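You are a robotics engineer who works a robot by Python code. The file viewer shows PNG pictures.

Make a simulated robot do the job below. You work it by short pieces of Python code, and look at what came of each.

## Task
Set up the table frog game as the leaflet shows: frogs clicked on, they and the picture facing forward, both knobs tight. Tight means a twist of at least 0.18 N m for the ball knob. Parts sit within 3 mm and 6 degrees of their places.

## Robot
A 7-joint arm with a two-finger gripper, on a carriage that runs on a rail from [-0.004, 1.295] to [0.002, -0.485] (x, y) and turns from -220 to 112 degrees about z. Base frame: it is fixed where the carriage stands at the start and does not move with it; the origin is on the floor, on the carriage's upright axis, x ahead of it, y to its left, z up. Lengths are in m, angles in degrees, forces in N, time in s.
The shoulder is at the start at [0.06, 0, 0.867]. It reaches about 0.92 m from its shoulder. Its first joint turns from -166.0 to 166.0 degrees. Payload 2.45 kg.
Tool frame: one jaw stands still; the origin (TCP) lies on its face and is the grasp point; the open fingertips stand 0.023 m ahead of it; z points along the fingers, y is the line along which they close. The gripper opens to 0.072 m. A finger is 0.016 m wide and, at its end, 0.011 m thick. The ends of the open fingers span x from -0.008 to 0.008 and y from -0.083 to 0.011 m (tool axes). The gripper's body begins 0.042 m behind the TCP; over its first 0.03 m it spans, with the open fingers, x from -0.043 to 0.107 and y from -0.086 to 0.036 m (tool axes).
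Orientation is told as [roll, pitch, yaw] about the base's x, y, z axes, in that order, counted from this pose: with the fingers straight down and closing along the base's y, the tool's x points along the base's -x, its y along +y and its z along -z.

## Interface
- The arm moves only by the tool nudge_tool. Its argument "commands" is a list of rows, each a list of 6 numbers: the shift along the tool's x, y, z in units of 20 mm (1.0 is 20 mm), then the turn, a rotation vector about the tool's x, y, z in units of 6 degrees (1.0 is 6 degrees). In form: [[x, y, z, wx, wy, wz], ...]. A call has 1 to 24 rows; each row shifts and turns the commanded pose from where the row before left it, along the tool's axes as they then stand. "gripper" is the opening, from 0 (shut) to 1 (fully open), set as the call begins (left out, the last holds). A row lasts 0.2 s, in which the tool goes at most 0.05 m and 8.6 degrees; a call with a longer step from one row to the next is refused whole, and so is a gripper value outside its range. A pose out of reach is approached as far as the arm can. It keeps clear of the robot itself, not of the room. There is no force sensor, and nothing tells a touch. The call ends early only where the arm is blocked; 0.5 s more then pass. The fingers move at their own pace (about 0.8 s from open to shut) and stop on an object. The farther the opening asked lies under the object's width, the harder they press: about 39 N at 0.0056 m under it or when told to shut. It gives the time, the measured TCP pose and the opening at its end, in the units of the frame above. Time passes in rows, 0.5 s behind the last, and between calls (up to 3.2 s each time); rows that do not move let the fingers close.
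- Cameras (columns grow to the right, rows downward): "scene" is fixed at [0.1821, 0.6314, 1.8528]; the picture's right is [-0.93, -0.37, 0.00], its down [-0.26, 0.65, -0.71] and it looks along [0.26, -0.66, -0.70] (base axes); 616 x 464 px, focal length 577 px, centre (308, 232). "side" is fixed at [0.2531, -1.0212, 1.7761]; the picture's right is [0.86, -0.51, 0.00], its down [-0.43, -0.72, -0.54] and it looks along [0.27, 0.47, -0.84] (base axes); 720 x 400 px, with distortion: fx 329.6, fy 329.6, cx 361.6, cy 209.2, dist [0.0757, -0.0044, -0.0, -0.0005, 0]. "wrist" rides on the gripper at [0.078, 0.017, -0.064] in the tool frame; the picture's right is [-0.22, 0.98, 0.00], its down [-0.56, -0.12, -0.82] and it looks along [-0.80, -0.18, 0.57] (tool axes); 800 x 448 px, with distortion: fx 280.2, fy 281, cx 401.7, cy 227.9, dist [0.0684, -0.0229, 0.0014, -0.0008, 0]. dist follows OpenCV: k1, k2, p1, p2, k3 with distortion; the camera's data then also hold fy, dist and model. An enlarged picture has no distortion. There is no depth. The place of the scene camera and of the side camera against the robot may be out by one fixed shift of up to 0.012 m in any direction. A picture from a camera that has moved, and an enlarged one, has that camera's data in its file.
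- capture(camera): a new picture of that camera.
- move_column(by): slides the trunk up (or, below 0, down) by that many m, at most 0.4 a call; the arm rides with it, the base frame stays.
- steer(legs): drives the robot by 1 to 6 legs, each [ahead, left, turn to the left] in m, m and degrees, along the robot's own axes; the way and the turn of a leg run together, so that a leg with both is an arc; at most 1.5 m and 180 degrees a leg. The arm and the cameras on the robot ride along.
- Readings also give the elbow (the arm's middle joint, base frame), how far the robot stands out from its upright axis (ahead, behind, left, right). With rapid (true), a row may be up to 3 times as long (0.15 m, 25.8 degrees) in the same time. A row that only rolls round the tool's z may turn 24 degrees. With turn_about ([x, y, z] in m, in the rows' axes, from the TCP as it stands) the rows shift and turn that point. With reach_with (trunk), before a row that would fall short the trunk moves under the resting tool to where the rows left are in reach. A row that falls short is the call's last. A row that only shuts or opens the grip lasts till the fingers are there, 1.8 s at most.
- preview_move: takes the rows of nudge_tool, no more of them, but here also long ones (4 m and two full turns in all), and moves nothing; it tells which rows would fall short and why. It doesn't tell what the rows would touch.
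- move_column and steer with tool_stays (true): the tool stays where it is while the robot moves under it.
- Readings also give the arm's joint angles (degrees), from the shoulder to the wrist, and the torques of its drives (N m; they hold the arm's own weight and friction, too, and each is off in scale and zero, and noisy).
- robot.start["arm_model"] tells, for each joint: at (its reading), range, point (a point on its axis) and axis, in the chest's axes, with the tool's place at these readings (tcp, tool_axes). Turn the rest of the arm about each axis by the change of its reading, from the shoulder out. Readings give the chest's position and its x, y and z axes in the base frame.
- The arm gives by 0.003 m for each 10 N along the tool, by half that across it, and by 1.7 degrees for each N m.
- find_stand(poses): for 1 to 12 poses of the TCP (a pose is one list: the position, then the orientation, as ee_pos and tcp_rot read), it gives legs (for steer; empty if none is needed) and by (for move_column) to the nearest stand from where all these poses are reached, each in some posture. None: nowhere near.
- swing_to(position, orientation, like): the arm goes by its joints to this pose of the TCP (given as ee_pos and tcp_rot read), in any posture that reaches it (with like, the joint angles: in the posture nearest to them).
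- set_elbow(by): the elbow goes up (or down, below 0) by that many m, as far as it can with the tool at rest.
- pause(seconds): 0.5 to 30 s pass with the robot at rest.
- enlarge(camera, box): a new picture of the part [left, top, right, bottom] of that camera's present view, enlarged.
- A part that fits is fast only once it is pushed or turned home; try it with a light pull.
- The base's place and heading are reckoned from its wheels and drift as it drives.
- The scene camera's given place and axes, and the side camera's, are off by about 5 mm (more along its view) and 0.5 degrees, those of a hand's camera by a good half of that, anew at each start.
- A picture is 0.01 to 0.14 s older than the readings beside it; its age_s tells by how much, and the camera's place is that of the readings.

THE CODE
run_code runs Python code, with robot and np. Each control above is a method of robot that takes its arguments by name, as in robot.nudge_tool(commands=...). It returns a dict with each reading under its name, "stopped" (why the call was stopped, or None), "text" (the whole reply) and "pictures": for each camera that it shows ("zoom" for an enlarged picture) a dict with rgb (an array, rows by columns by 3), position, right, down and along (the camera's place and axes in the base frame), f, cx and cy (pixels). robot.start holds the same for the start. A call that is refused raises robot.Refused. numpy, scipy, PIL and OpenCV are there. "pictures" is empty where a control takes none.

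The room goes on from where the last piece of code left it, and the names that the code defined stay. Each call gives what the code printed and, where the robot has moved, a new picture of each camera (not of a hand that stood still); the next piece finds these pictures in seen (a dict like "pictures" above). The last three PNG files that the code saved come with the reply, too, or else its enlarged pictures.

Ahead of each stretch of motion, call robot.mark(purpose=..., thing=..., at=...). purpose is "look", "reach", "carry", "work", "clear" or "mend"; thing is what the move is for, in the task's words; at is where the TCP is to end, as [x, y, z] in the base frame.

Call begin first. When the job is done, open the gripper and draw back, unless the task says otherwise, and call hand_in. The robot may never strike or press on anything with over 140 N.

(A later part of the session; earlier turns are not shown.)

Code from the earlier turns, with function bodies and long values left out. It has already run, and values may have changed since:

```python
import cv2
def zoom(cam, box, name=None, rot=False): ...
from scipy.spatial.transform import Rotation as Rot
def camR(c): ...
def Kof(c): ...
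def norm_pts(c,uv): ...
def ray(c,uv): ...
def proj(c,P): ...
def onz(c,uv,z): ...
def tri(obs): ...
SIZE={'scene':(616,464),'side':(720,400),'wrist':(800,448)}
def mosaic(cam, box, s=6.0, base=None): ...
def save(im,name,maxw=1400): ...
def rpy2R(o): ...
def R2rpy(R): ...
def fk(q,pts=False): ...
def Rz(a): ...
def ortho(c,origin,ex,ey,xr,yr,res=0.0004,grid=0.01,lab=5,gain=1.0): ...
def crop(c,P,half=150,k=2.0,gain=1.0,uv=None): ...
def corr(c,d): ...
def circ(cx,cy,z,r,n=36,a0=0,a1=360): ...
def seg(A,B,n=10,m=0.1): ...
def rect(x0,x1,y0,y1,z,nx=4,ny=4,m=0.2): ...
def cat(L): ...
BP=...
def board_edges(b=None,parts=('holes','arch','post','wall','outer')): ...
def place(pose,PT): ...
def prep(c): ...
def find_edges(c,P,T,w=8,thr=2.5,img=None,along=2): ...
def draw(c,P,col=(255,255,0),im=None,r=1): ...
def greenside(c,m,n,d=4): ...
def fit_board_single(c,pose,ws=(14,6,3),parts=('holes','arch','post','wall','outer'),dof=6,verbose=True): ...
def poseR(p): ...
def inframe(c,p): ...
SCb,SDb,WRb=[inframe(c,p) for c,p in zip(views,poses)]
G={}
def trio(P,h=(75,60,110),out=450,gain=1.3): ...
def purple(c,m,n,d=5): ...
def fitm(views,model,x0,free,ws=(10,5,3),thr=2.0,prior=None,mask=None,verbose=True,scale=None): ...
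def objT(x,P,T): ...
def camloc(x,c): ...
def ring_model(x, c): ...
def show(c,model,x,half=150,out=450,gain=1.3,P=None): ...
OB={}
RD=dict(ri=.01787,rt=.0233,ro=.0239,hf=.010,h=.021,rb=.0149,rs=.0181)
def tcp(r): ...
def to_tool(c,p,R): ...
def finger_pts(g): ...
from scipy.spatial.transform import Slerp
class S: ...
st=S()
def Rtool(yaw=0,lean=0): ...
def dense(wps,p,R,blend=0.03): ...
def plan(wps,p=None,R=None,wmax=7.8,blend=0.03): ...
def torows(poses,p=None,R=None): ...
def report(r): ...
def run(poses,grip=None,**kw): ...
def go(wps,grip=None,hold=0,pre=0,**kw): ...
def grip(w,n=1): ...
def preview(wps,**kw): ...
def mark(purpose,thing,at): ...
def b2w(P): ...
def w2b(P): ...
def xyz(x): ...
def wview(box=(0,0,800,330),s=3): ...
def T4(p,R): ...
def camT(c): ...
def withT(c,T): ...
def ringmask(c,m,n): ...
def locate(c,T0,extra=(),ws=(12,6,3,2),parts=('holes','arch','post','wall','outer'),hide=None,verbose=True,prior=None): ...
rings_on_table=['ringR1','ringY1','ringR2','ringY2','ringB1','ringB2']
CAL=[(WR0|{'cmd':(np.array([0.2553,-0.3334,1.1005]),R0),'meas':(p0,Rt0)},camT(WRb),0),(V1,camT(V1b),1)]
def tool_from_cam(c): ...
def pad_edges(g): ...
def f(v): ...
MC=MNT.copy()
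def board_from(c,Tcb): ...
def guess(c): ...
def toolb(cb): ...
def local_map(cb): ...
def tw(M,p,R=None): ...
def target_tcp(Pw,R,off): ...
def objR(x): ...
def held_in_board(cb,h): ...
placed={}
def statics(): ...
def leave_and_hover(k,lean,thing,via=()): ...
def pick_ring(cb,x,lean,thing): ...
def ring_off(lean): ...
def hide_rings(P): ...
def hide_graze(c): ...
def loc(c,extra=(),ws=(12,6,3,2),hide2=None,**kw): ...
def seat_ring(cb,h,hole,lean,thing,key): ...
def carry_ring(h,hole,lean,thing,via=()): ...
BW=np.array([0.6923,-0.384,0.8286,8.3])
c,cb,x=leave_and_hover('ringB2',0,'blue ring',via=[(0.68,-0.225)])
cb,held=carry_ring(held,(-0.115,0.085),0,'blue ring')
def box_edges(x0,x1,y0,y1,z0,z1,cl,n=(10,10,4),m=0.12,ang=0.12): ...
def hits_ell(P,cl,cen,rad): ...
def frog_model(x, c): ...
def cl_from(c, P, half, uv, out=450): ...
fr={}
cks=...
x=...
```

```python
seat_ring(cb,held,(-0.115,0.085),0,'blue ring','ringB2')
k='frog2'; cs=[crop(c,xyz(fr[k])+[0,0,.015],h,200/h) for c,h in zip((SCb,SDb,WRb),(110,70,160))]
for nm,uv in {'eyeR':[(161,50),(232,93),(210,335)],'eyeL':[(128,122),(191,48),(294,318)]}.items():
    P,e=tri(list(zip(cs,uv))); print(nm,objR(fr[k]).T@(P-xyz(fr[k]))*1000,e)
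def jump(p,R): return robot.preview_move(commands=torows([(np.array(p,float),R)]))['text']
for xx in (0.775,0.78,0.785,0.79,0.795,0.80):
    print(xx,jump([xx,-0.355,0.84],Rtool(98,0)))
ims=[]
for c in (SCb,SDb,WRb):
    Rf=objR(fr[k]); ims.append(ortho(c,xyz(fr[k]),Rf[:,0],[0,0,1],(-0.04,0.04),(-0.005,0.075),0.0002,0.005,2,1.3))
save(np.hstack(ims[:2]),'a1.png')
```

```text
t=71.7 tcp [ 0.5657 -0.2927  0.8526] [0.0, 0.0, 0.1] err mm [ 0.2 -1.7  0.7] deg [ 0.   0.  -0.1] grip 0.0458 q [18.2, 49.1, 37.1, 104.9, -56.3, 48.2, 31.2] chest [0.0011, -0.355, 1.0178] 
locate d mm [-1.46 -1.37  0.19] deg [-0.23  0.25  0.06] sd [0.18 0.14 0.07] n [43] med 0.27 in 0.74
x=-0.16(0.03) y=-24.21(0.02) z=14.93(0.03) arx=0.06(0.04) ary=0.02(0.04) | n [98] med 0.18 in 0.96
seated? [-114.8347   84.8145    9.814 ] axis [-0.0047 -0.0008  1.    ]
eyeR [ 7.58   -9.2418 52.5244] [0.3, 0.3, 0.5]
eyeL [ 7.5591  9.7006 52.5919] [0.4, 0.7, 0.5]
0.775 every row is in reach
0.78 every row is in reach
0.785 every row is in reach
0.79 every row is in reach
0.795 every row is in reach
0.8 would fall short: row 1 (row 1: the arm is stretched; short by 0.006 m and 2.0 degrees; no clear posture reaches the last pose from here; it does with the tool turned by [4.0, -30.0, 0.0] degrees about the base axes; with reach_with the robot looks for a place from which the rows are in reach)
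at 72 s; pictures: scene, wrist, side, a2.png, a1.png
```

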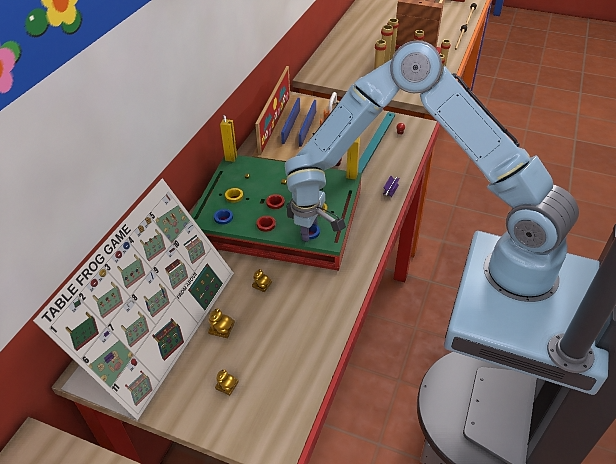

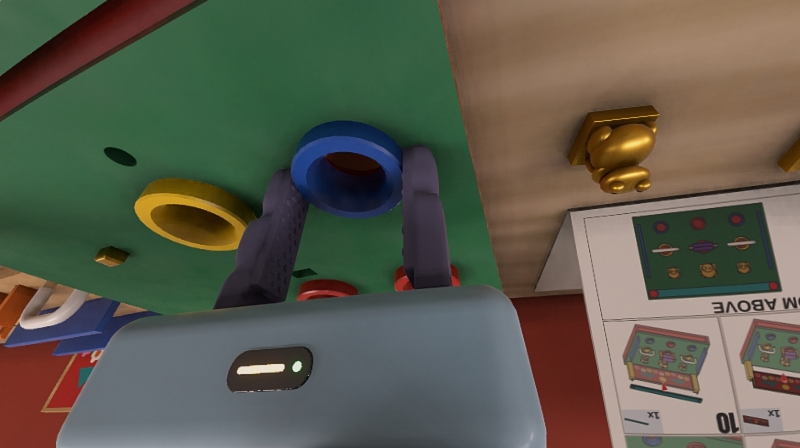

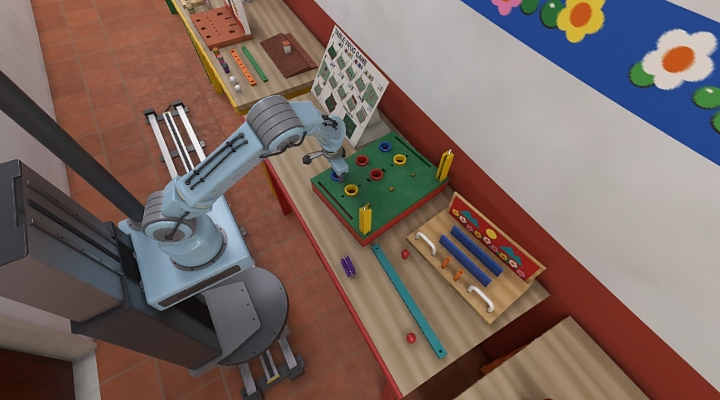

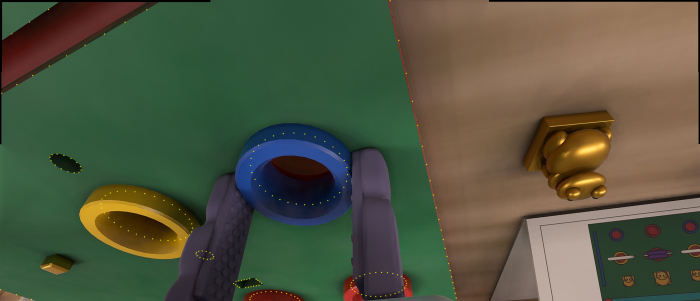

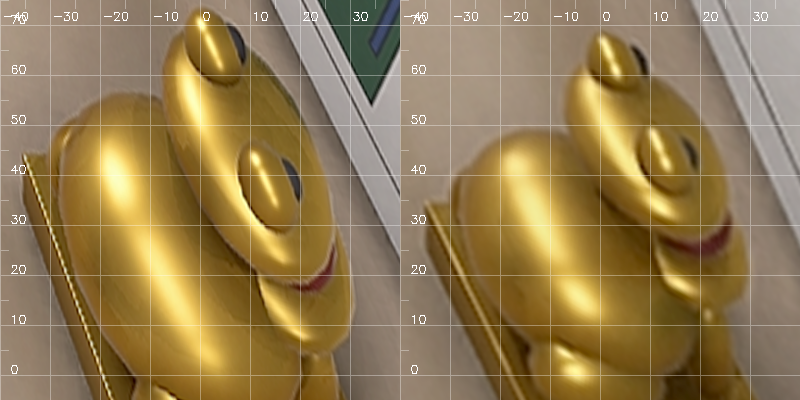

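```python
def fixed(cam,P,half,s=6):
    """sharp picture round board point P, in board frame"""
    ref={'scene':SCb,'side':SDb}[cam]; raw=withT(robot.start['pictures'][cam],camT(ref)); u,v=proj(raw,P)[0]; W,H=SIZE[cam]
    hx,hy=(half,half) if np.isscalar(half) else half
    c=mosaic(cam,[max(0,u-hx),max(0,v-hy),min(W,u+hx),min(H,v+hy)],s); return withT(c,camT(ref))
Ttb=np.linalg.inv(T4(BW[:3],Rz(BW[3])))@tool_from_cam(seen['wrist'])
Pc=Ttb[:3,3]+[0,0,0.1]
gs=fixed('scene',Pc,(50,68)); gd=fixed('side',Pc,(50,50))
gst,gdt=[withT(c,np.linalg.inv(Ttb)@camT(c)) for c in (gs,gd)]
def wire(c,boxes,im=None,col=(255,255,0)):
    im=np.ascontiguousarray(c['rgb'].copy()) if im is None else im
    for b in boxes:
        C=np.array([[x,y,z] for x in b[0:2] for y in b[2:4] for z in b[4:6]]); uv=proj(c,C)
        for i in range(8):
            for j in range(i):
                if bin(i^j).count('1')==1: cv2.line(im,tuple(map(int,uv[i])),tuple(map(int,uv[j])),col,1,cv2.LINE_AA)
    return im
ga=crop(gst,[0.02,0,-0.09],(300,380),1.6,1.3); gb=crop(gdt,[0.02,0,-0.09],(280,280),2.2,1.3)
bx=[(-.02,.02,-.086,.02,-.042,-.08),(.07,.107,0,.036,-.05,-.09)]
save(wire(ga,bx),'a1.png'); save(wire(gb,bx),'a2.png')
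```

```text
at 72 s; pictures: a1.png, a2.png
```

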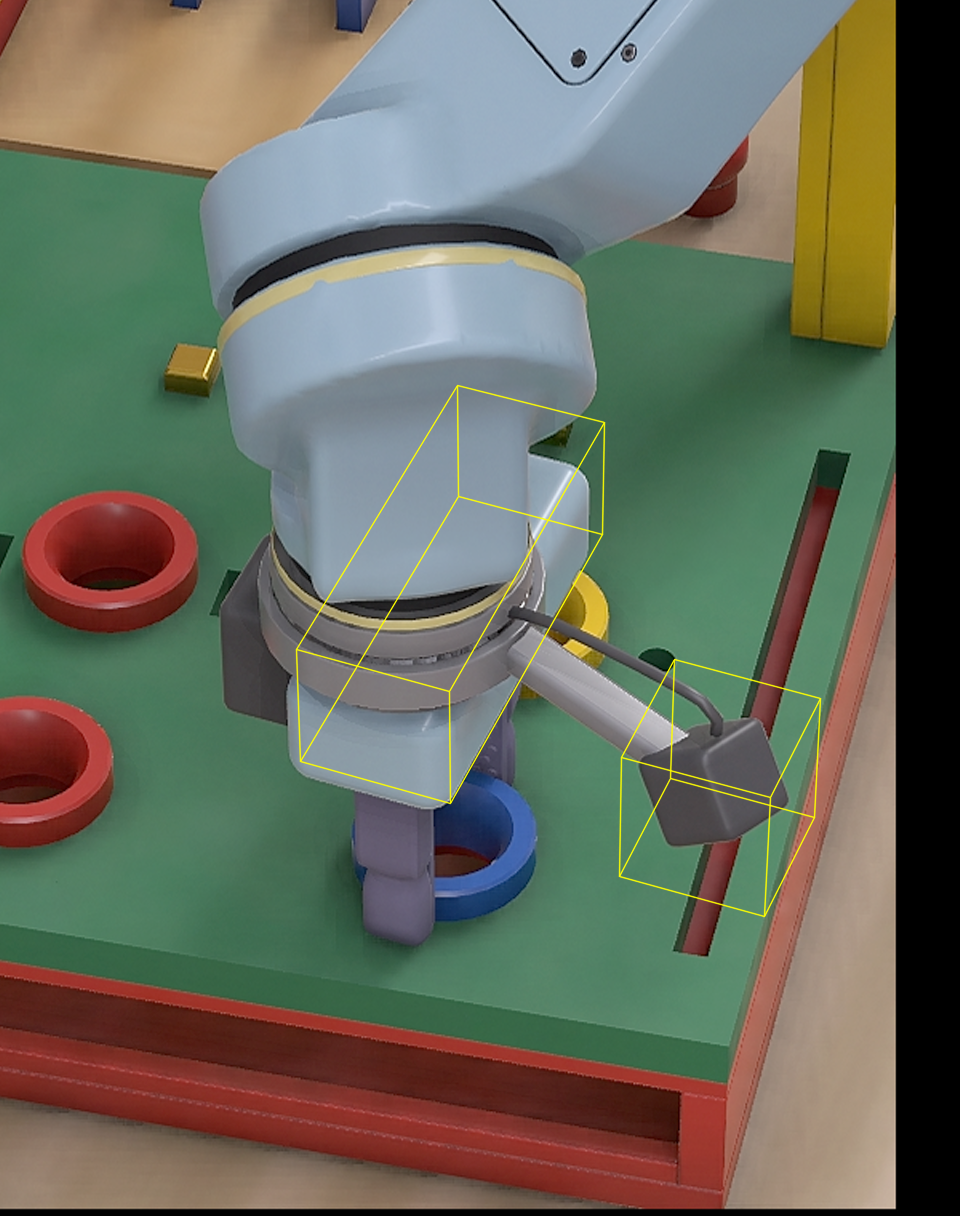

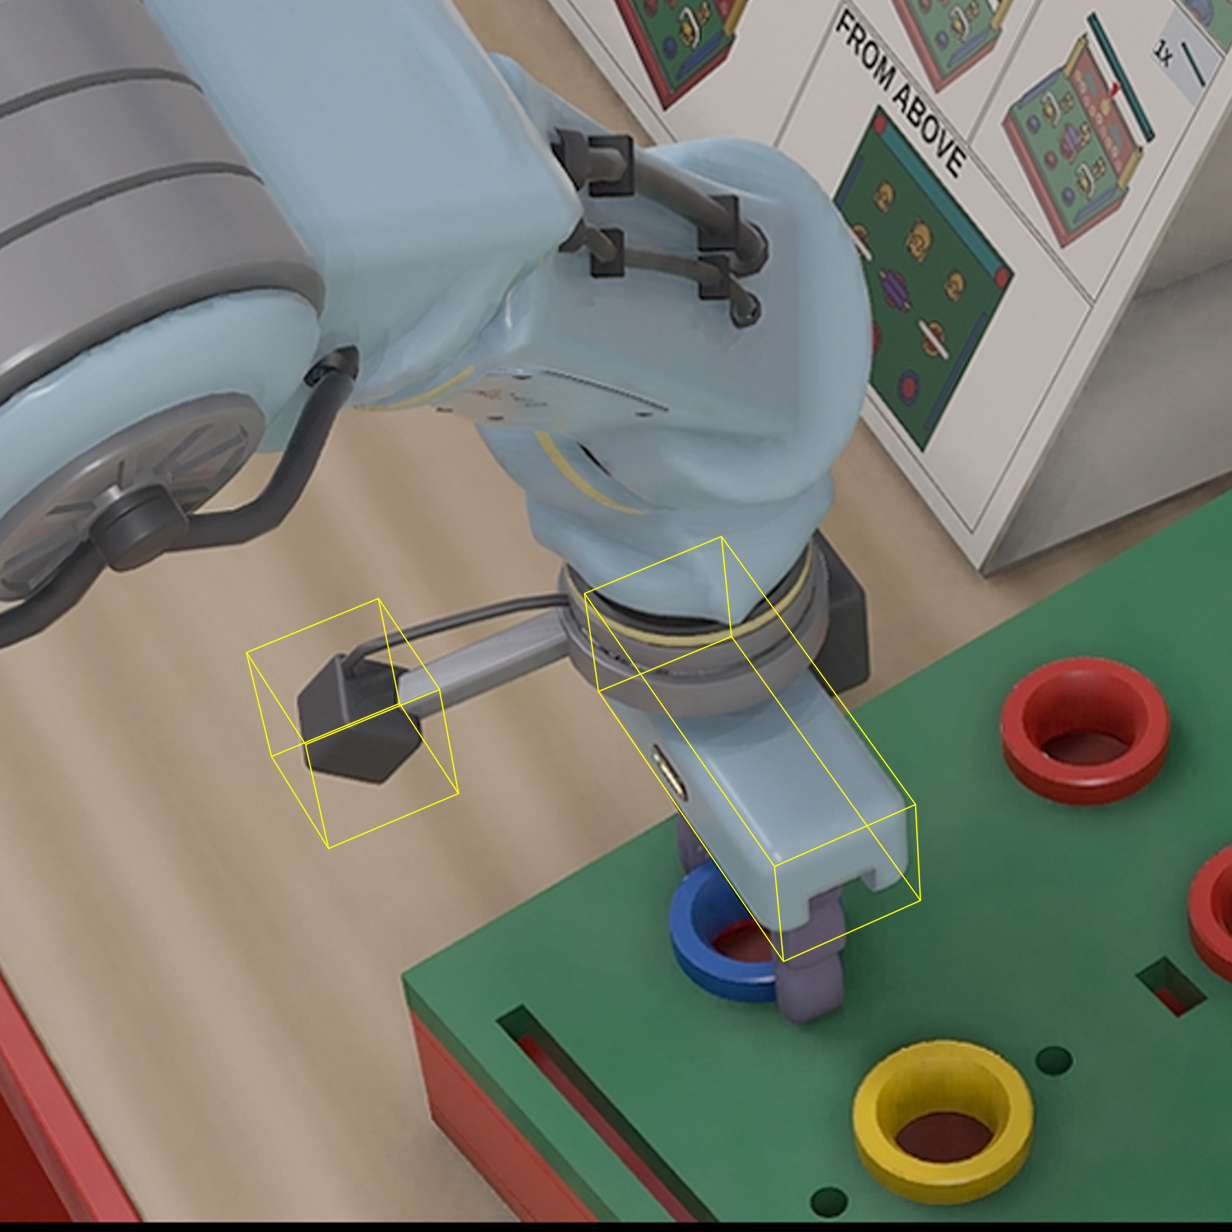

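```python
for k in fr:
    s=0.04655 if k=='frog2' else 0.03575; fr[k].update(l=s,w=s,h=0.0102)
def frog_grasp(x,lean,M=None):
    """commanded TCP pose for frog x (board frame)"""
    M=T4(BW[:3],Rz(BW[3])) if M is None else M
    yaw=x['a']+np.degrees(np.arctan2(M[1,0],M[0,0])); R=Rtool(yaw,lean)
    tipz=0.0020+0.008*abs(np.sin(np.radians(lean)))
    tip=tw(M,xyz(x))[0]+Rz(yaw)@np.array([0.002*np.sin(np.radians(lean))/0.3*0,x['w']/2+0.0017,tipz])
    return tip-R@[0,0,0.023],R
g,R=frog_grasp(fr['frog1'],-18); print(g,R2rpy(R))
mark('clear','blue ring',st.p+[0,0,0.04]); grip(0.056)
mark('reach','small frog',g)
wps=[(st.p+[0,0.002,0.012],None,0.012,0.004),(np.r_[st.p[:2]+[0,0.002],0.89],None),(np.r_[g[:2],0.89],R),(g+[0,0,0.038],R,0.03)]
preview(wps); go(wps)
c=wview((130,0,670,290)); cb=withT(c,guess(c)); x=fitm([cb],frog_model,fr['frog1'],['x','y','z','a'],ws=(25,10,5,3))
print(xyz(x)-xyz(fr['frog1']))
save(show(cb,frog_model,x,300,800),'a1.png')
```

```text
[ 0.6446 -0.1511  0.7851] [-0.     18.     -5.9355]
t=72.3 tcp [ 0.5657 -0.2927  0.8526] [0.1, 0.0, 0.1] err mm [ 0.2 -1.7  0.7] deg [-0.1  0.  -0.1] grip 0.0559 q [18.3, 49.1, 37.1, 104.9, -56.2, 48.2, 31.2] chest [0.0012, -0.355, 1.0177] 
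9 rows: every row is in reach
t=74.7 tcp [ 0.6459 -0.1521  0.8224] [-0.1, 18.1, -6.2] err mm [ 1.3 -1.  -0.7] deg [0.  0.1 0.3] grip 0.0559 q [-1.6, 70.0, 36.5, 60.4, -53.1, 88.7, 13.1] chest [0.0011, -0.3558, 1.0161] 
x=71146.53(241079.29) y=-273092.44(925459.38) z=-675237.02(2286340.60) a=-733.40(249.99) | n [70] med 0.06 in 1.00
[  71.1718 -273.3125 -675.1672]
at 75 s; pictures: scene, wrist, side, a1.png
```

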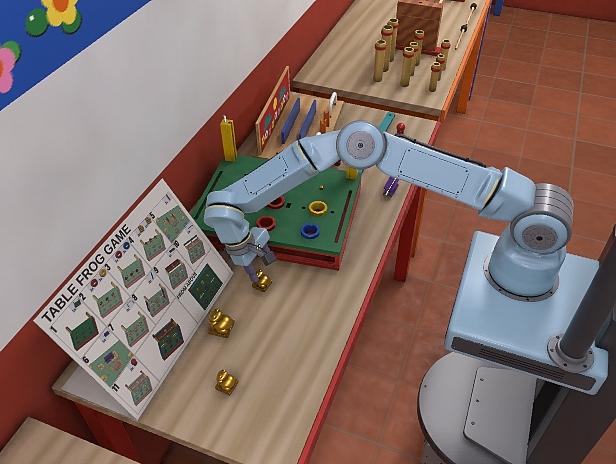

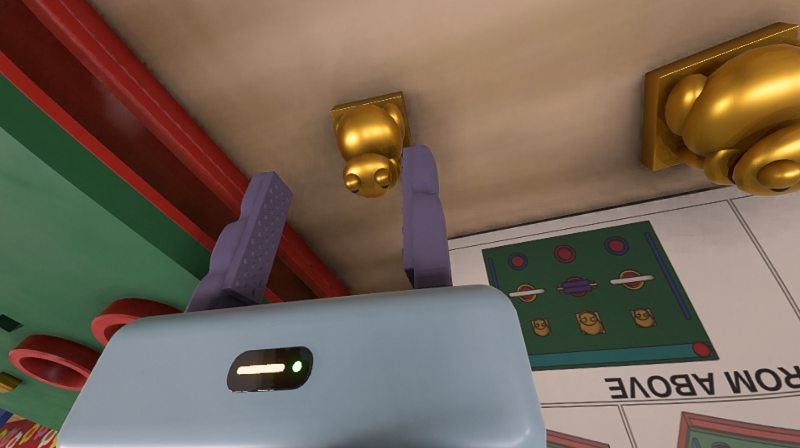

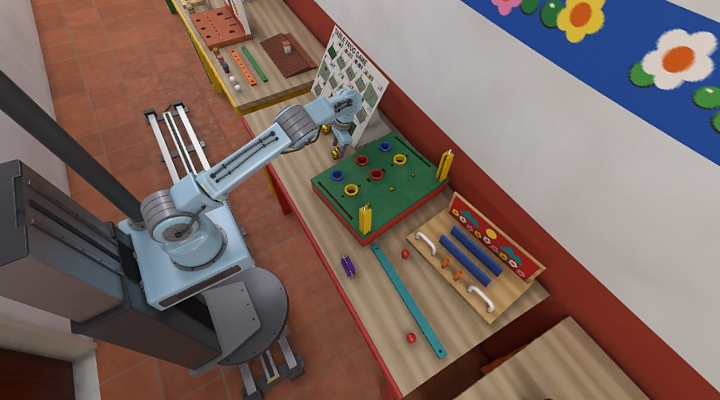

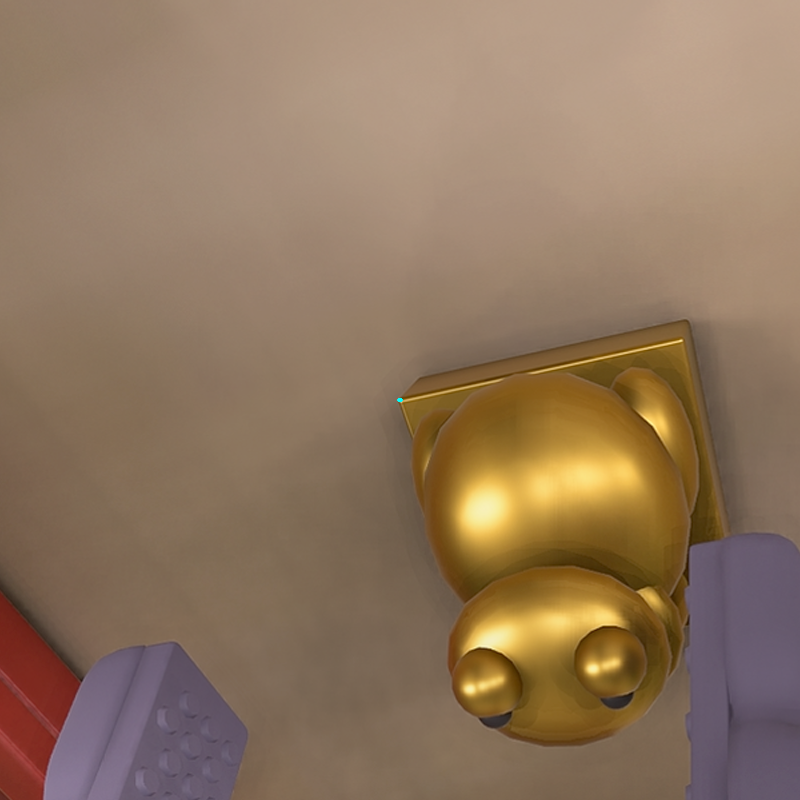

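```python
def chroma(c):
    o=dict(c); im=cv2.GaussianBlur(c['rgb'].astype(np.float32),(0,0),0.8)+6
    o['lin']=im/im.sum(2,keepdims=True)*400; return o
def box_edges(x0,x1,y0,y1,z0,z1,cl,n=(10,10,4),m=0.12,ang=0.12,sil=False):
    lo=np.array([x0,y0,z0]);hi=np.array([x1,y1,z1]);L=[];V=[]
    for ax in range(3):
        o=[i for i in range(3) if i!=ax]
        for s0 in (0,1):
            for s1 in (0,1):
                A=lo.copy();A[o[0]]=(lo,hi)[s0][o[0]];A[o[1]]=(lo,hi)[s1][o[1]];B=A.copy();B[ax]=hi[ax]
                P,T=seg(A,B,n[ax],m); d=cl-P; d/=np.linalg.norm(d,axis=1,keepdims=True)
                f0=d[:,o[0]]*(2*s0-1); f1=d[:,o[1]]*(2*s1-1)
                L.append((P,T))
                V.append((np.maximum(f0,f1)>0)&(np.minimum(f0,f1)<=0) if sil else (np.maximum(f0,f1)>ang)&~((np.minimum(f0,f1)>-0.02)&(np.minimum(f0,f1)<ang)))
    P,T=cat(L); return P,T,np.concatenate(V)
def frog_model(x,c):
    cl=camloc(x,c); w=x['w']; P,T,V=box_edges(-x['l']/2,x['l']/2,-w/2,w/2,0,x['h'],cl,(20,16,6),m=0.08,sil=True)
    s=w/0.0468
    V&=~hits_ell(P,cl,np.array([-0.003,0,x['h']+0.016*s]),np.array([0.0215,0.0205,0.017])*s)
    for sg in (-1,1): V&=~hits_ell(P,cl,np.array([-0.008*s,sg*0.0165*s,x['h']+0.007*s]),np.array([0.013,0.0075,0.008])*s)
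    V&=~hits_ell(P,cl,np.array([0.010*s,0,x['h']+0.033*s]),np.array([0.017,0.02,0.016])*s)
    return objT(x,P,T)+(V,)
PRI=dict(x=0.003,y=0.003,z=0.003,a=2,arx=1,ary=1)
x=fitm([chroma(cb)],frog_model,fr['frog1'],['x','y','z','a'],ws=(15,8,4,3),prior=PRI)
print(xyz(x)-xyz(fr['frog1']))
save(show(cb,frog_model,x,200,800,P=xyz(x)+[0,0,.01]),'a1.png')
```

```text
x=-24.64(0.02) y=218.19(0.03) z=-74.15(0.16) a=-14.28(0.06) | n [41] med 0.11 in 1.00
[ 0.0006 -0.0019 -0.0043]
at 75 s; pictures: a1.png
```

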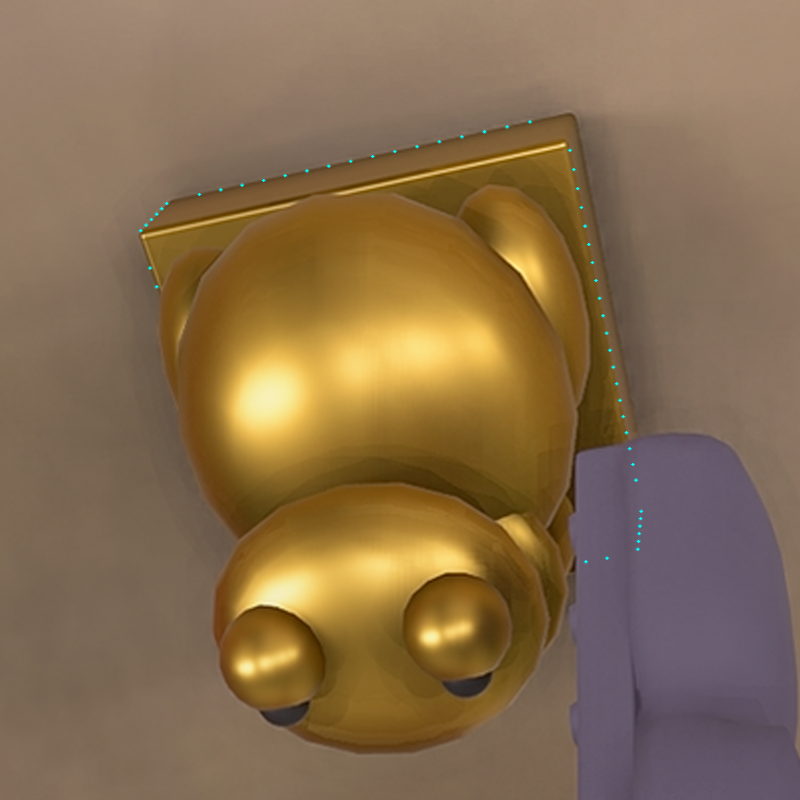

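```python
def box_edges(x0,x1,y0,y1,z0,z1,cl,n=(10,10,4),m=0.12,ang=0.12,sil=False,th=0.0):
    lo=np.array([x0,y0,z0]);hi=np.array([x1,y1,z1]);L=[];V=[]
    for ax in range(3):
        o=[i for i in range(3) if i!=ax]
        for s0 in (0,1):
            for s1 in (0,1):
                A=lo.copy();A[o[0]]=(lo,hi)[s0][o[0]];A[o[1]]=(lo,hi)[s1][o[1]];B=A.copy();B[ax]=hi[ax]
                P,T=seg(A,B,n[ax],m); d=cl-P; d/=np.linalg.norm(d,axis=1,keepdims=True)
                f0=d[:,o[0]]*(2*s0-1); f1=d[:,o[1]]*(2*s1-1)
                L.append((P,T))
                V.append((np.maximum(f0,f1)>th)&(np.minimum(f0,f1)<=th) if sil else (np.maximum(f0,f1)>ang)&~((np.minimum(f0,f1)>-0.02)&(np.minimum(f0,f1)<ang)))
    P,T=cat(L); return P,T,np.concatenate(V)
def frog_model(x,c):
    cl=camloc(x,c); w=x['w']; P,T,V=box_edges(-x['l']/2,x['l']/2,-w/2,w/2,0,x['h'],cl,(20,16,6),m=0.08,sil=True,th=0.19)
    s=w/0.0468
    V&=~hits_ell(P,cl,np.array([-0.001,0,x['h']+0.016*s]),np.array([0.0215,0.0205,0.017])*s)
    for sg in (-1,1): V&=~hits_ell(P,cl,np.array([-0.008*s,sg*0.0165*s,x['h']+0.007*s]),np.array([0.013,0.006,0.008])*s)
    V&=~hits_ell(P,cl,np.array([0.010*s,0,x['h']+0.033*s]),np.array([0.017,0.02,0.016])*s)
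    return objT(x,P,T)+(V,)
x=fitm([chroma(cb)],frog_model,fr['frog1'],['x','y','z','a'],ws=(15,8,4,3),prior=PRI)
print(xyz(x)-xyz(fr['frog1']))
save(show(cb,frog_model,x,200,600,P=xyz(x)+[0,0,.01]),'a1.png')
x=fitm([chroma(cb)],frog_model,fr['frog1'],['x','y','a'],ws=(15,8,4,3),prior=PRI)
g,R=frog_grasp(x,-18,local_map(cb)); print(g-st.p,R2rpy(R))
```

```text
x=-24.76(0.12) y=219.99(0.05) z=-69.32(0.18) a=-14.48(0.12) | n [20] med 0.10 in 0.95
[ 0.0005 -0.0001  0.0005]
x=-24.59(0.12) y=219.89(0.03) a=-14.39(0.12) | n [19] med 0.12 in 0.95
[-0.0007  0.0013 -0.0376] [-0.     18.     -5.8601]
at 75 s; pictures: a1.png
```

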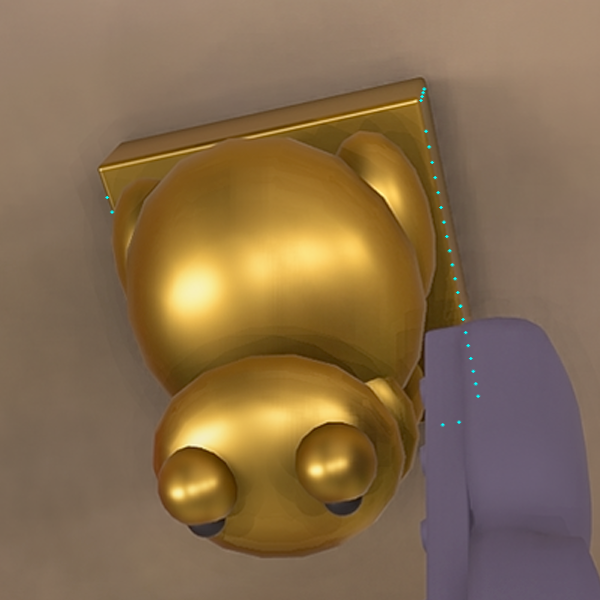

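```python
mark('reach','small frog',g)
go([(g,R,0.014)]); grip(0.028,1)
c=wview((260,70,460,250),4); ct=withT(c,MC)
Rg=Rtool(0,-18).T
h0=dict(fr['frog1'],a=0,arx=0,ary=0,Rb=Rg); o=np.array([0,0,0.023])+Rg@np.array([0,-0.0182,-0.0045]); h0.update(x=o[0],y=o[1],z=o[2]); print(o)
held=fitm([chroma(ct)],frog_model,h0,['x','y','z'],ws=(15,8,4,3),prior=PRI)
save(show(ct,frog_model,held,300,900,P=xyz(held)+Rg@[0,0,.015]),'a1.png')
```

```text
t=75.7 tcp [ 0.6456 -0.1501  0.7839] [-0.2, 18.0, -6.1] err mm [ 1.6 -0.2 -1.6] deg [0.1 0.  0.2] grip 0.0559 q [-2.2, 73.3, 35.6, 59.5, -52.7, 85.3, 14.2] chest [0.001, -0.3556, 1.0162] 
t=76.9 tcp [ 0.6456 -0.15    0.7839] [-0.2, 17.9, -6.1] err mm [ 1.6 -0.1 -1.6] deg [ 0.1 -0.1  0.2] grip 0.0356 q [-2.2, 73.3, 35.6, 59.6, -52.7, 85.2, 14.3] chest [0.001, -0.3556, 1.0161] 
[-0.0014 -0.0182  0.0273]
x=-1.23(0.04) y=-18.94(0.02) z=27.98(0.07) | n [37] med 0.23 in 1.00
at 77 s; pictures: scene, wrist, side, a1.png
```

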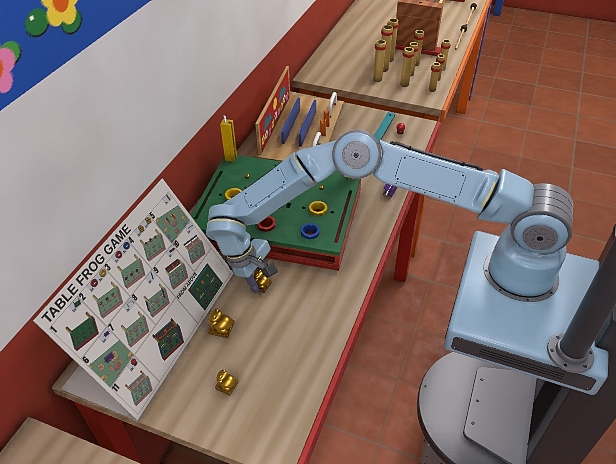

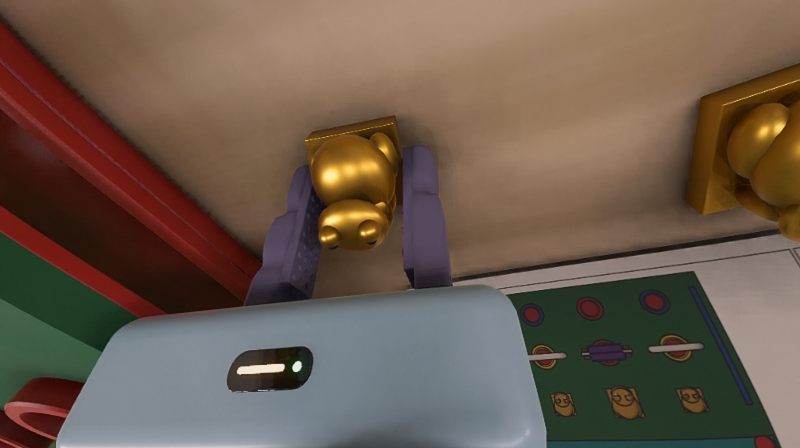

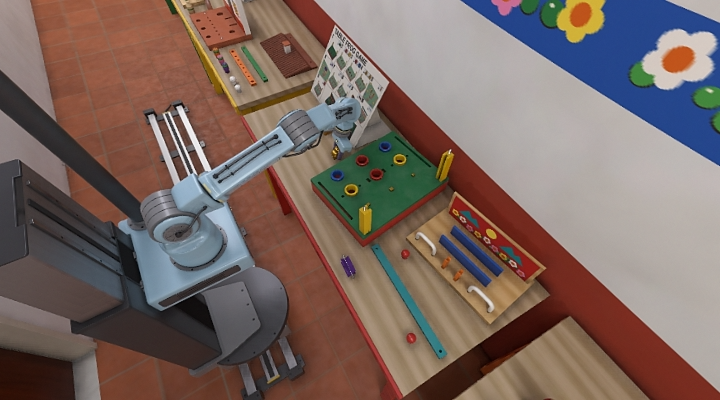

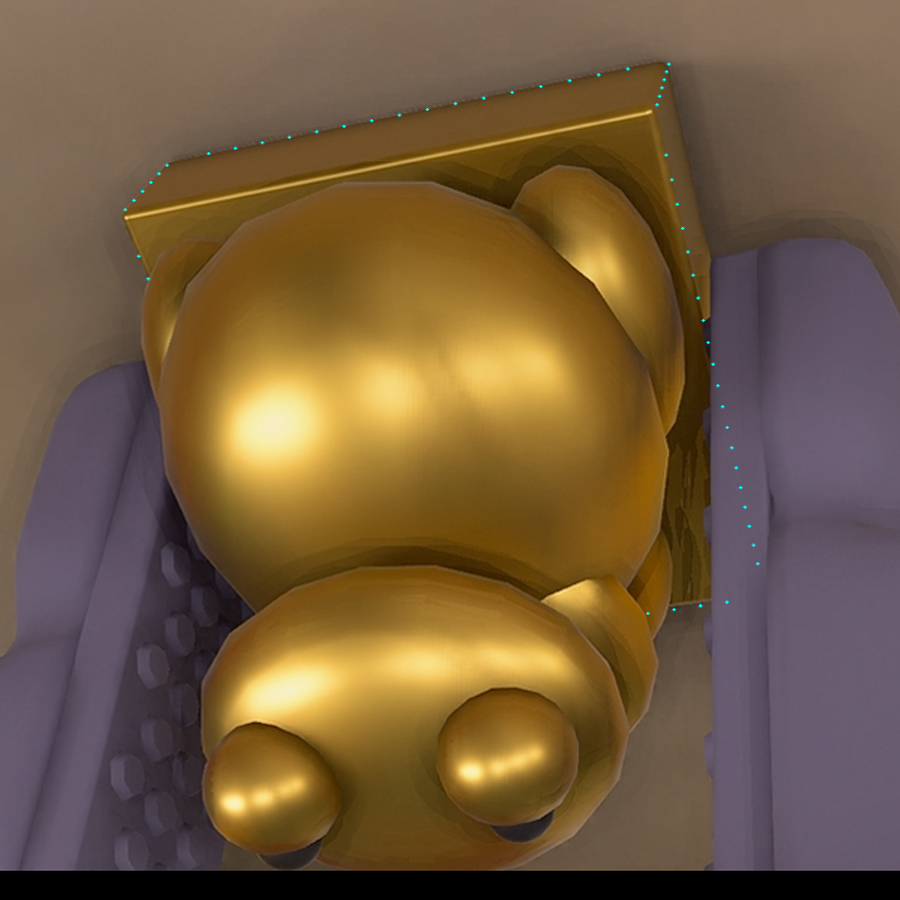

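```python
def tcp_for(Tobj_w,h):
    T=Tobj_w@np.linalg.inv(T4(xyz(h),objR(h))); return T[:3,3],T[:3,:3]
def TBWn(): return T4(BW[:3],Rz(BW[3]))
def frog_target(px,M=None,dz=0): return (TBWn() if M is None else M)@T4([px,-0.085,dz],Rz(90))
t,R=tcp_for(frog_target(0.105),held); print(t,R2rpy(R))
mark('carry','small frog',t)
Rm=Slerp([0,1],Rot.from_matrix([st.R,R]))([0.45])[0].as_matrix()
wps=[(np.r_[st.p[:2]+[-0.005,0],0.885],None),([0.69,-0.31,0.895],Rm),(t+[0,0,0.035],R),(t+[0,0,0.016],R,0.02)]
r=preview(wps)
assert 'every row' in r['text']
go(wps)
c=wview((0,0,800,330)); cb=loc(c,ws=(20,10,5,3,2)); CAL.append((c,camT(cb),1))
B=board_from(c,camT(cb)); print(B[:3,3],np.degrees(Rot.from_matrix(B[:3,:3]).as_rotvec()).round(2))
save(draw(cb,board_edges()[0]),'a1.png',1400)
```

```text
[ 0.7887 -0.4483  0.8556] [ 0.  18.  98.3]
18 rows: every row is in reach
t=81.0 tcp [ 0.7903 -0.4481  0.8705] [0.2, 17.7, 98.4] err mm [ 1.6  0.2 -1.1] deg [-0.2 -0.3 -0.1] grip 0.0356 q [10.2, 75.7, 30.7, 31.8, -76.1, 91.8, -115.5] chest [0.0011, -0.3555, 1.0165] 
locate d mm [-0.13 -0.72  0.1 ] deg [-0.03  0.05  0.02] sd [0.09 0.09 0.03] n [102] med 0.23 in 0.97
[ 0.6923 -0.3835  0.829 ] [-0.03 -0.05  8.28]
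at 81 s; pictures: scene, wrist, side, a1.png
```

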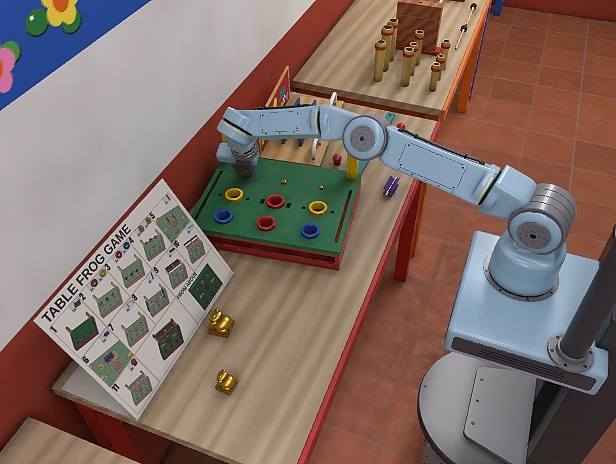

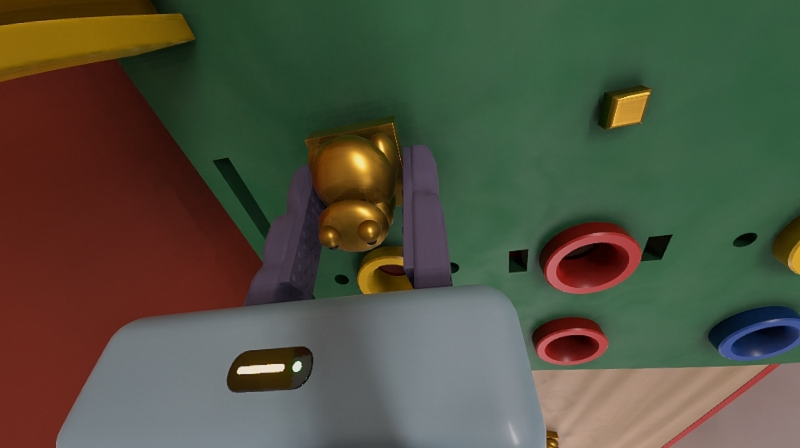

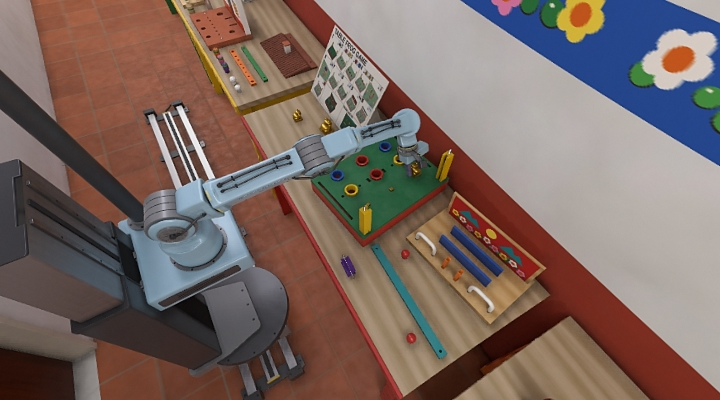

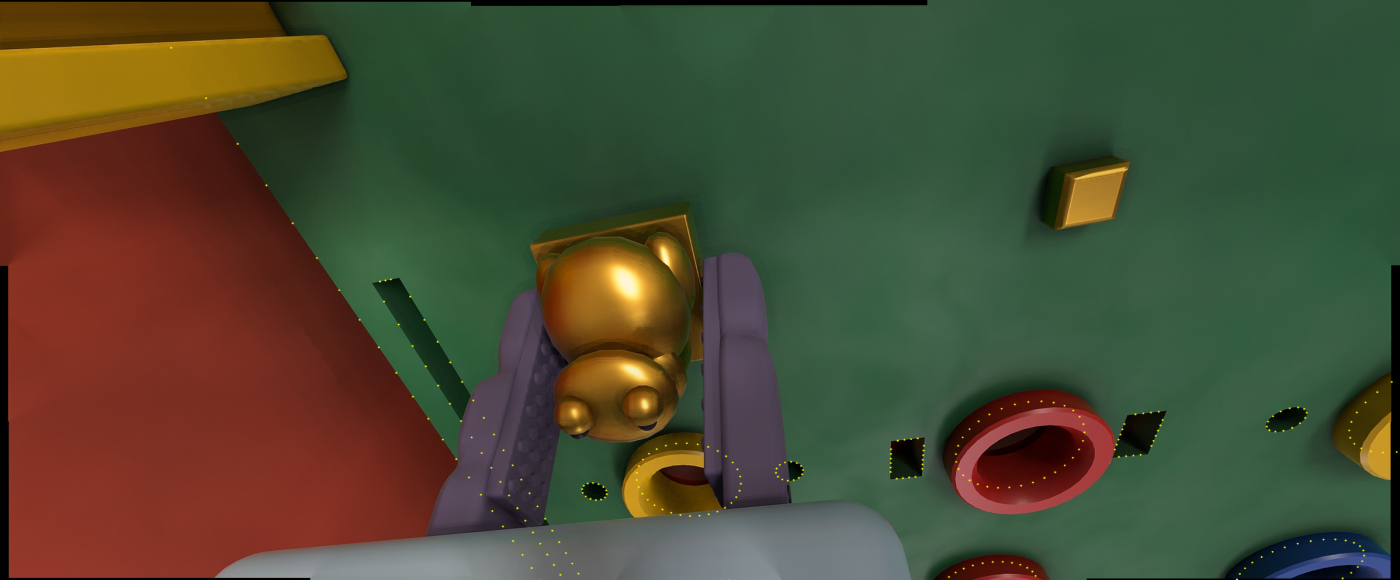

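```python
def frog_top(x,c):
    cl=camloc(x,c); w=x['w']; l=x['l']; h=x['h']
    P,T=cat([rect(-l/2,l/2,-w/2,w/2,h,24,20,0.06),seg([-l/2,-w/2,0],[-l/2,w/2,0],20,0.06),seg([-l/2,-w/2,0],[-l/2,-w/2,h],6,0.15)])
    s=w/0.0468; V=np.ones(len(P),bool)
    V&=~hits_ell(P,cl,np.array([-0.001,0,h+0.016*s]),np.array([0.0215,0.0205,0.017])*s)
    for sg in (-1,1): V&=~hits_ell(P,cl,np.array([-0.008*s,sg*0.0165*s,h+0.007*s]),np.array([0.013,0.006,0.008])*s)
    V&=~hits_ell(P,cl,np.array([0.010*s,0,h+0.033*s]),np.array([0.017,0.02,0.016])*s)
    return objT(x,P,T)+(V,)
cz=wview((290,100,423,255),6); czt=withT(cz,MC)
h2=fitm([chroma(czt)],frog_top,held,['x','y','z','ary','a'],ws=(10,6,4,3),prior=dict(x=.002,y=.001,z=.002,ary=1,a=0.3))
save(show(czt,frog_top,h2,400,1100,P=xyz(held)+Rg@[0,0,.015]),'a1.png')
T=held_in_board(cb,h2); print(T[:3,3]*1000,Rot.from_matrix(T[:3,:3]).as_euler('xyz',degrees=True))
```

```text
x=-1.19(0.03) y=-18.89(0.01) z=27.54(0.04) ary=-1.75(0.03) a=0.22(0.02) | n [58] med 0.10 in 0.95
[106.9908 -86.2833  15.8044] [ 0.3009 -1.9234 90.1193]
at 81 s; pictures: a1.png
```

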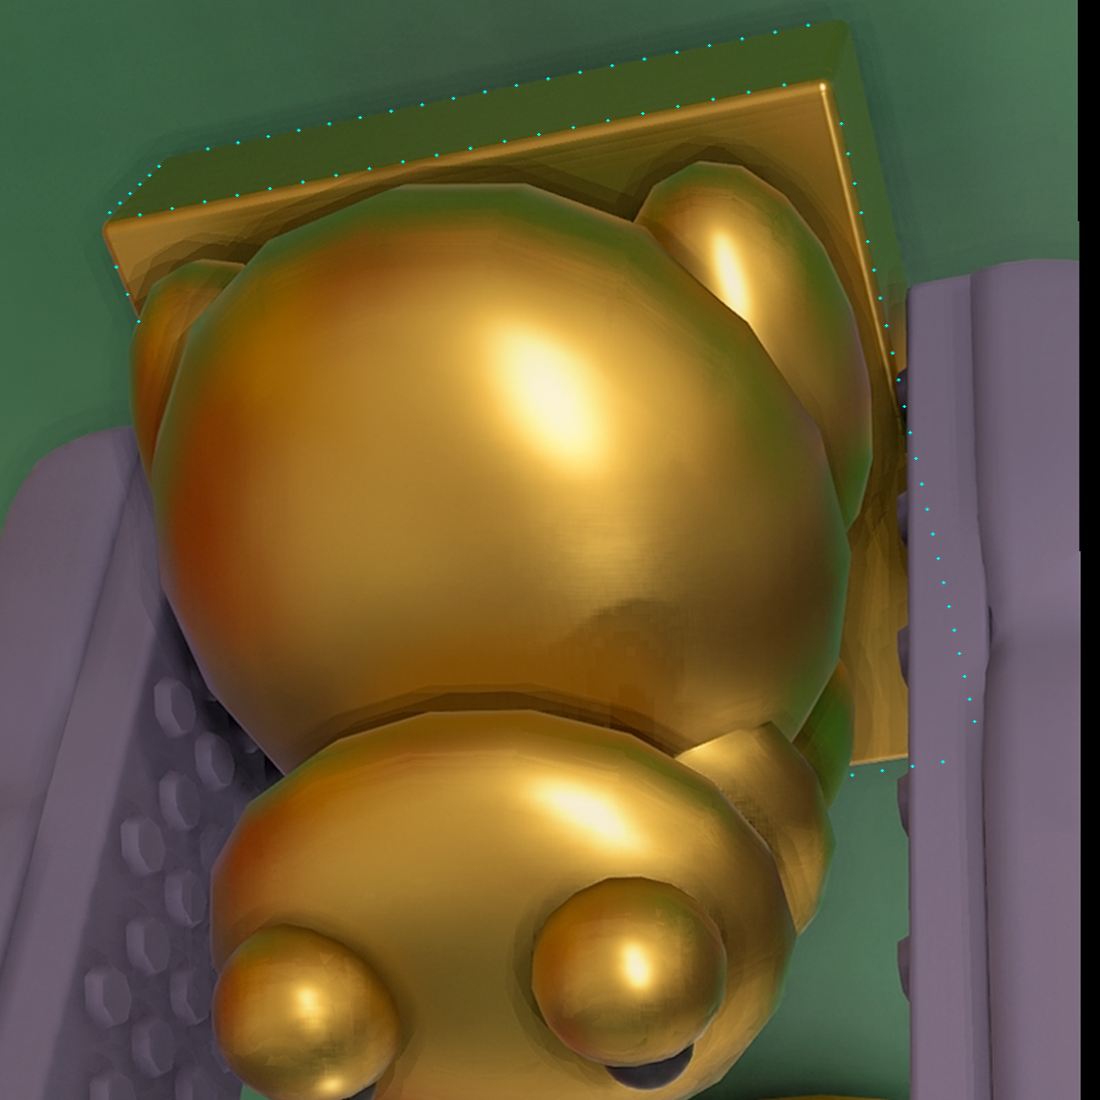

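```python
def resample(c,ref):
    H,W=ref['rgb'].shape[:2]; k=ref['f']/c['f']
    M=np.array([[k,0,ref['cx']-k*c['cx']+0.5*(k-1)],[0,k,ref['cy']-k*c['cy']+0.5*(k-1)]])
    return cv2.warpAffine(c['rgb'],M,(W,H),flags=cv2.INTER_CUBIC)
ref=crop(czt,xyz(held)+Rg@[0,0,.02],(350,450),1.4)
A=resample(ct,ref); Bq=ref['rgb']
def ed(im): 
    g=cv2.GaussianBlur(np.sqrt(im.astype(np.float32)),(0,0),1.5); e=np.sqrt((cv2.Sobel(g,-1,1,0)**2+cv2.Sobel(g,-1,0,1)**2).sum(2)); return np.clip(e*60,0,255).astype(np.uint8)
save(np.dstack([ed(A),ed(Bq),ed(Bq)]),'a1.png')
```

```text
at 81 s; pictures: a1.png
```

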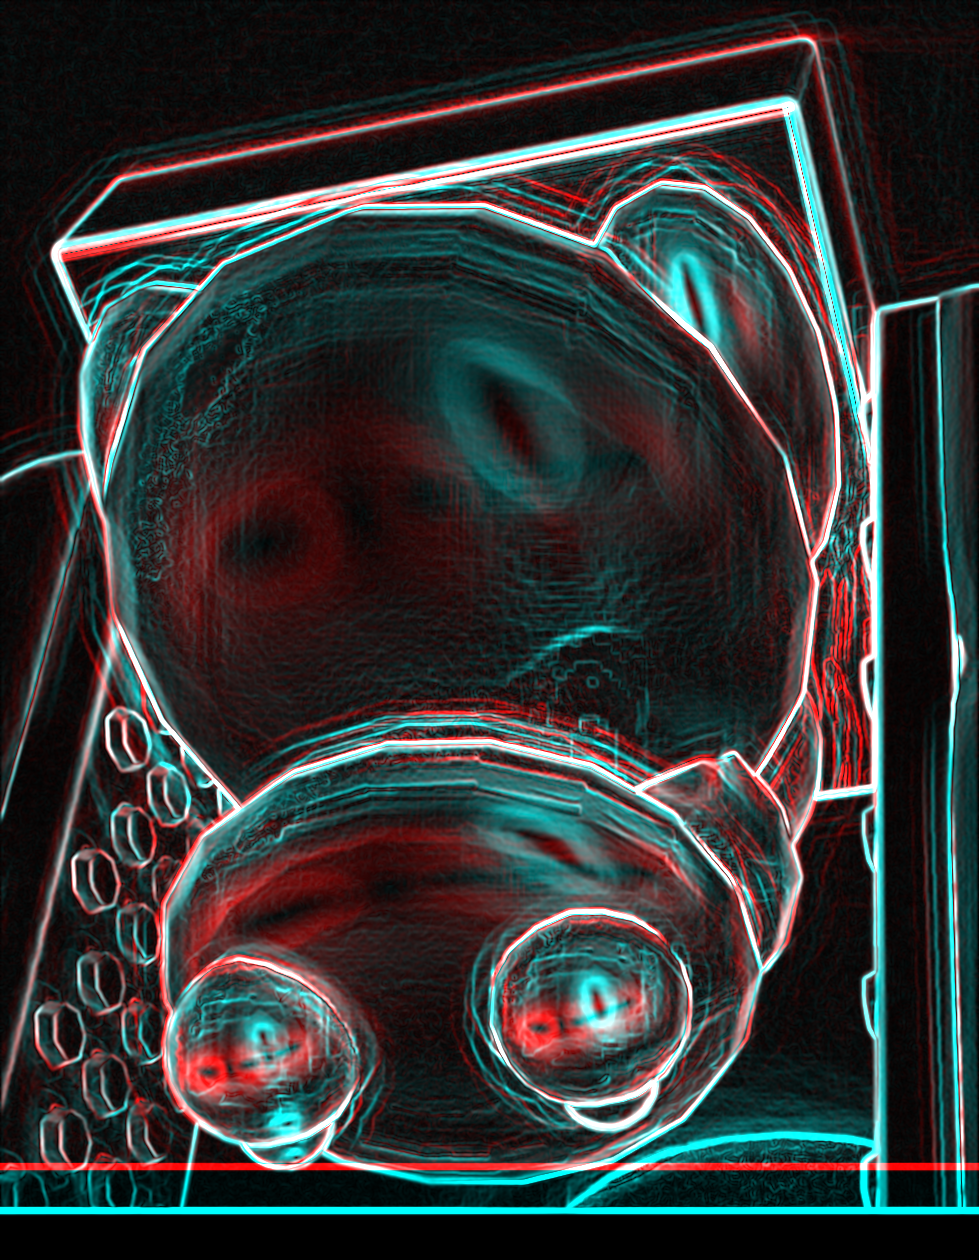

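```python
h2=fitm([chroma(czt)],frog_top,dict(held,h=0.0098),['x','y','z','h'],ws=(10,6,4,3),prior=dict(x=.002,y=.001,z=.002,h=0.0003))
h3=fitm([chroma(ct),chroma(czt)],frog_top,dict(held,h=0.0098),['x','y','z','h','l','a'],ws=(10,6,4,3),prior=dict(x=.002,y=.001,z=.002,h=0.0003))
for h in (held,h2,h3):
    T=held_in_board(cb,h); print(T[:3,3]*1000,Rot.from_matrix(T[:3,:3]).as_euler('xyz',degrees=True))
save(show(czt,frog_top,h2,400,800,P=xyz(held)+Rg@[0,0,.015]),'a1.png')
```

```text
x=-0.72(0.03) y=-18.95(0.01) z=27.09(0.06) h=9.17(0.04) | n [54] med 0.25 in 1.00
x=-1.78(0.10) y=-19.13(0.03) z=28.29(0.12) h=9.24(0.06) l=36.27(0.06) a=0.20(0.05) | n [45, 59] med 0.44 in 0.88
[107.0378 -86.3806  15.3703] [ 0.308  -0.1677 89.9116]
[107.054  -86.5946  16.3762] [ 0.308  -0.1677 89.9116]
[107.2271 -85.9525  14.9061] [ 0.3074 -0.1688 90.1128]
at 81 s; pictures: a1.png
```

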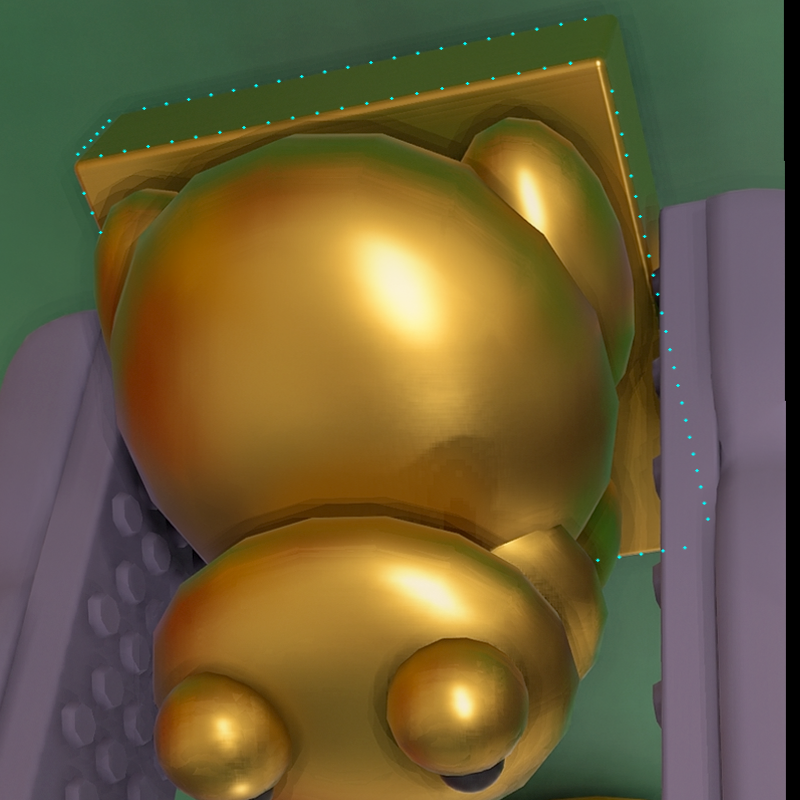

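```python
def rel_move(cb,h,Tdes):
    """commanded pose that brings held object h to Tdes (board frame)"""
    return tcp_for(local_map(cb)@Tdes,h)
def state(h,box=(0,0,800,330),s=3,**kw):
    c=wview(box,s); cb=loc(c,ws=(20,10,5,3,2),**kw); T=held_in_board(cb,h)
    print('held in board',(T[:3,3]*1000).round(2),Rot.from_matrix(T[:3,:3]).as_euler('xyz',degrees=True).round(2)); return cb,T
t,R=rel_move(cb,held,T4([0.105,-0.085,0.0095],Rz(90)))
mark('carry','small frog',t-[0,0,0.0095])
go([(t,R,0.006)])
cb,T=state(held)
save(draw(cb,board_edges()[0]),'a1.png',700)
```

```text
t=81.8 tcp [ 0.7874 -0.4469  0.8644] [-0.2, 18.3, 98.1] err mm [ 1.1  0.3 -1.2] deg [-0.2  0.1  0.2] grip 0.0356 q [11.1, 74.5, 31.1, 36.1, -76.1, 88.7, -111.7] chest [0.0012, -0.3555, 1.0165] 
locate d mm [-0.93 -0.96 -0.56] deg [ 0.03 -0.01  0.07] sd [0.08 0.08 0.03] n [101] med 0.22 in 0.96
held in board [104.55 -85.13   9.56] [-0.25  0.2  89.86]
at 82 s; pictures: scene, wrist, side, a1.png
```

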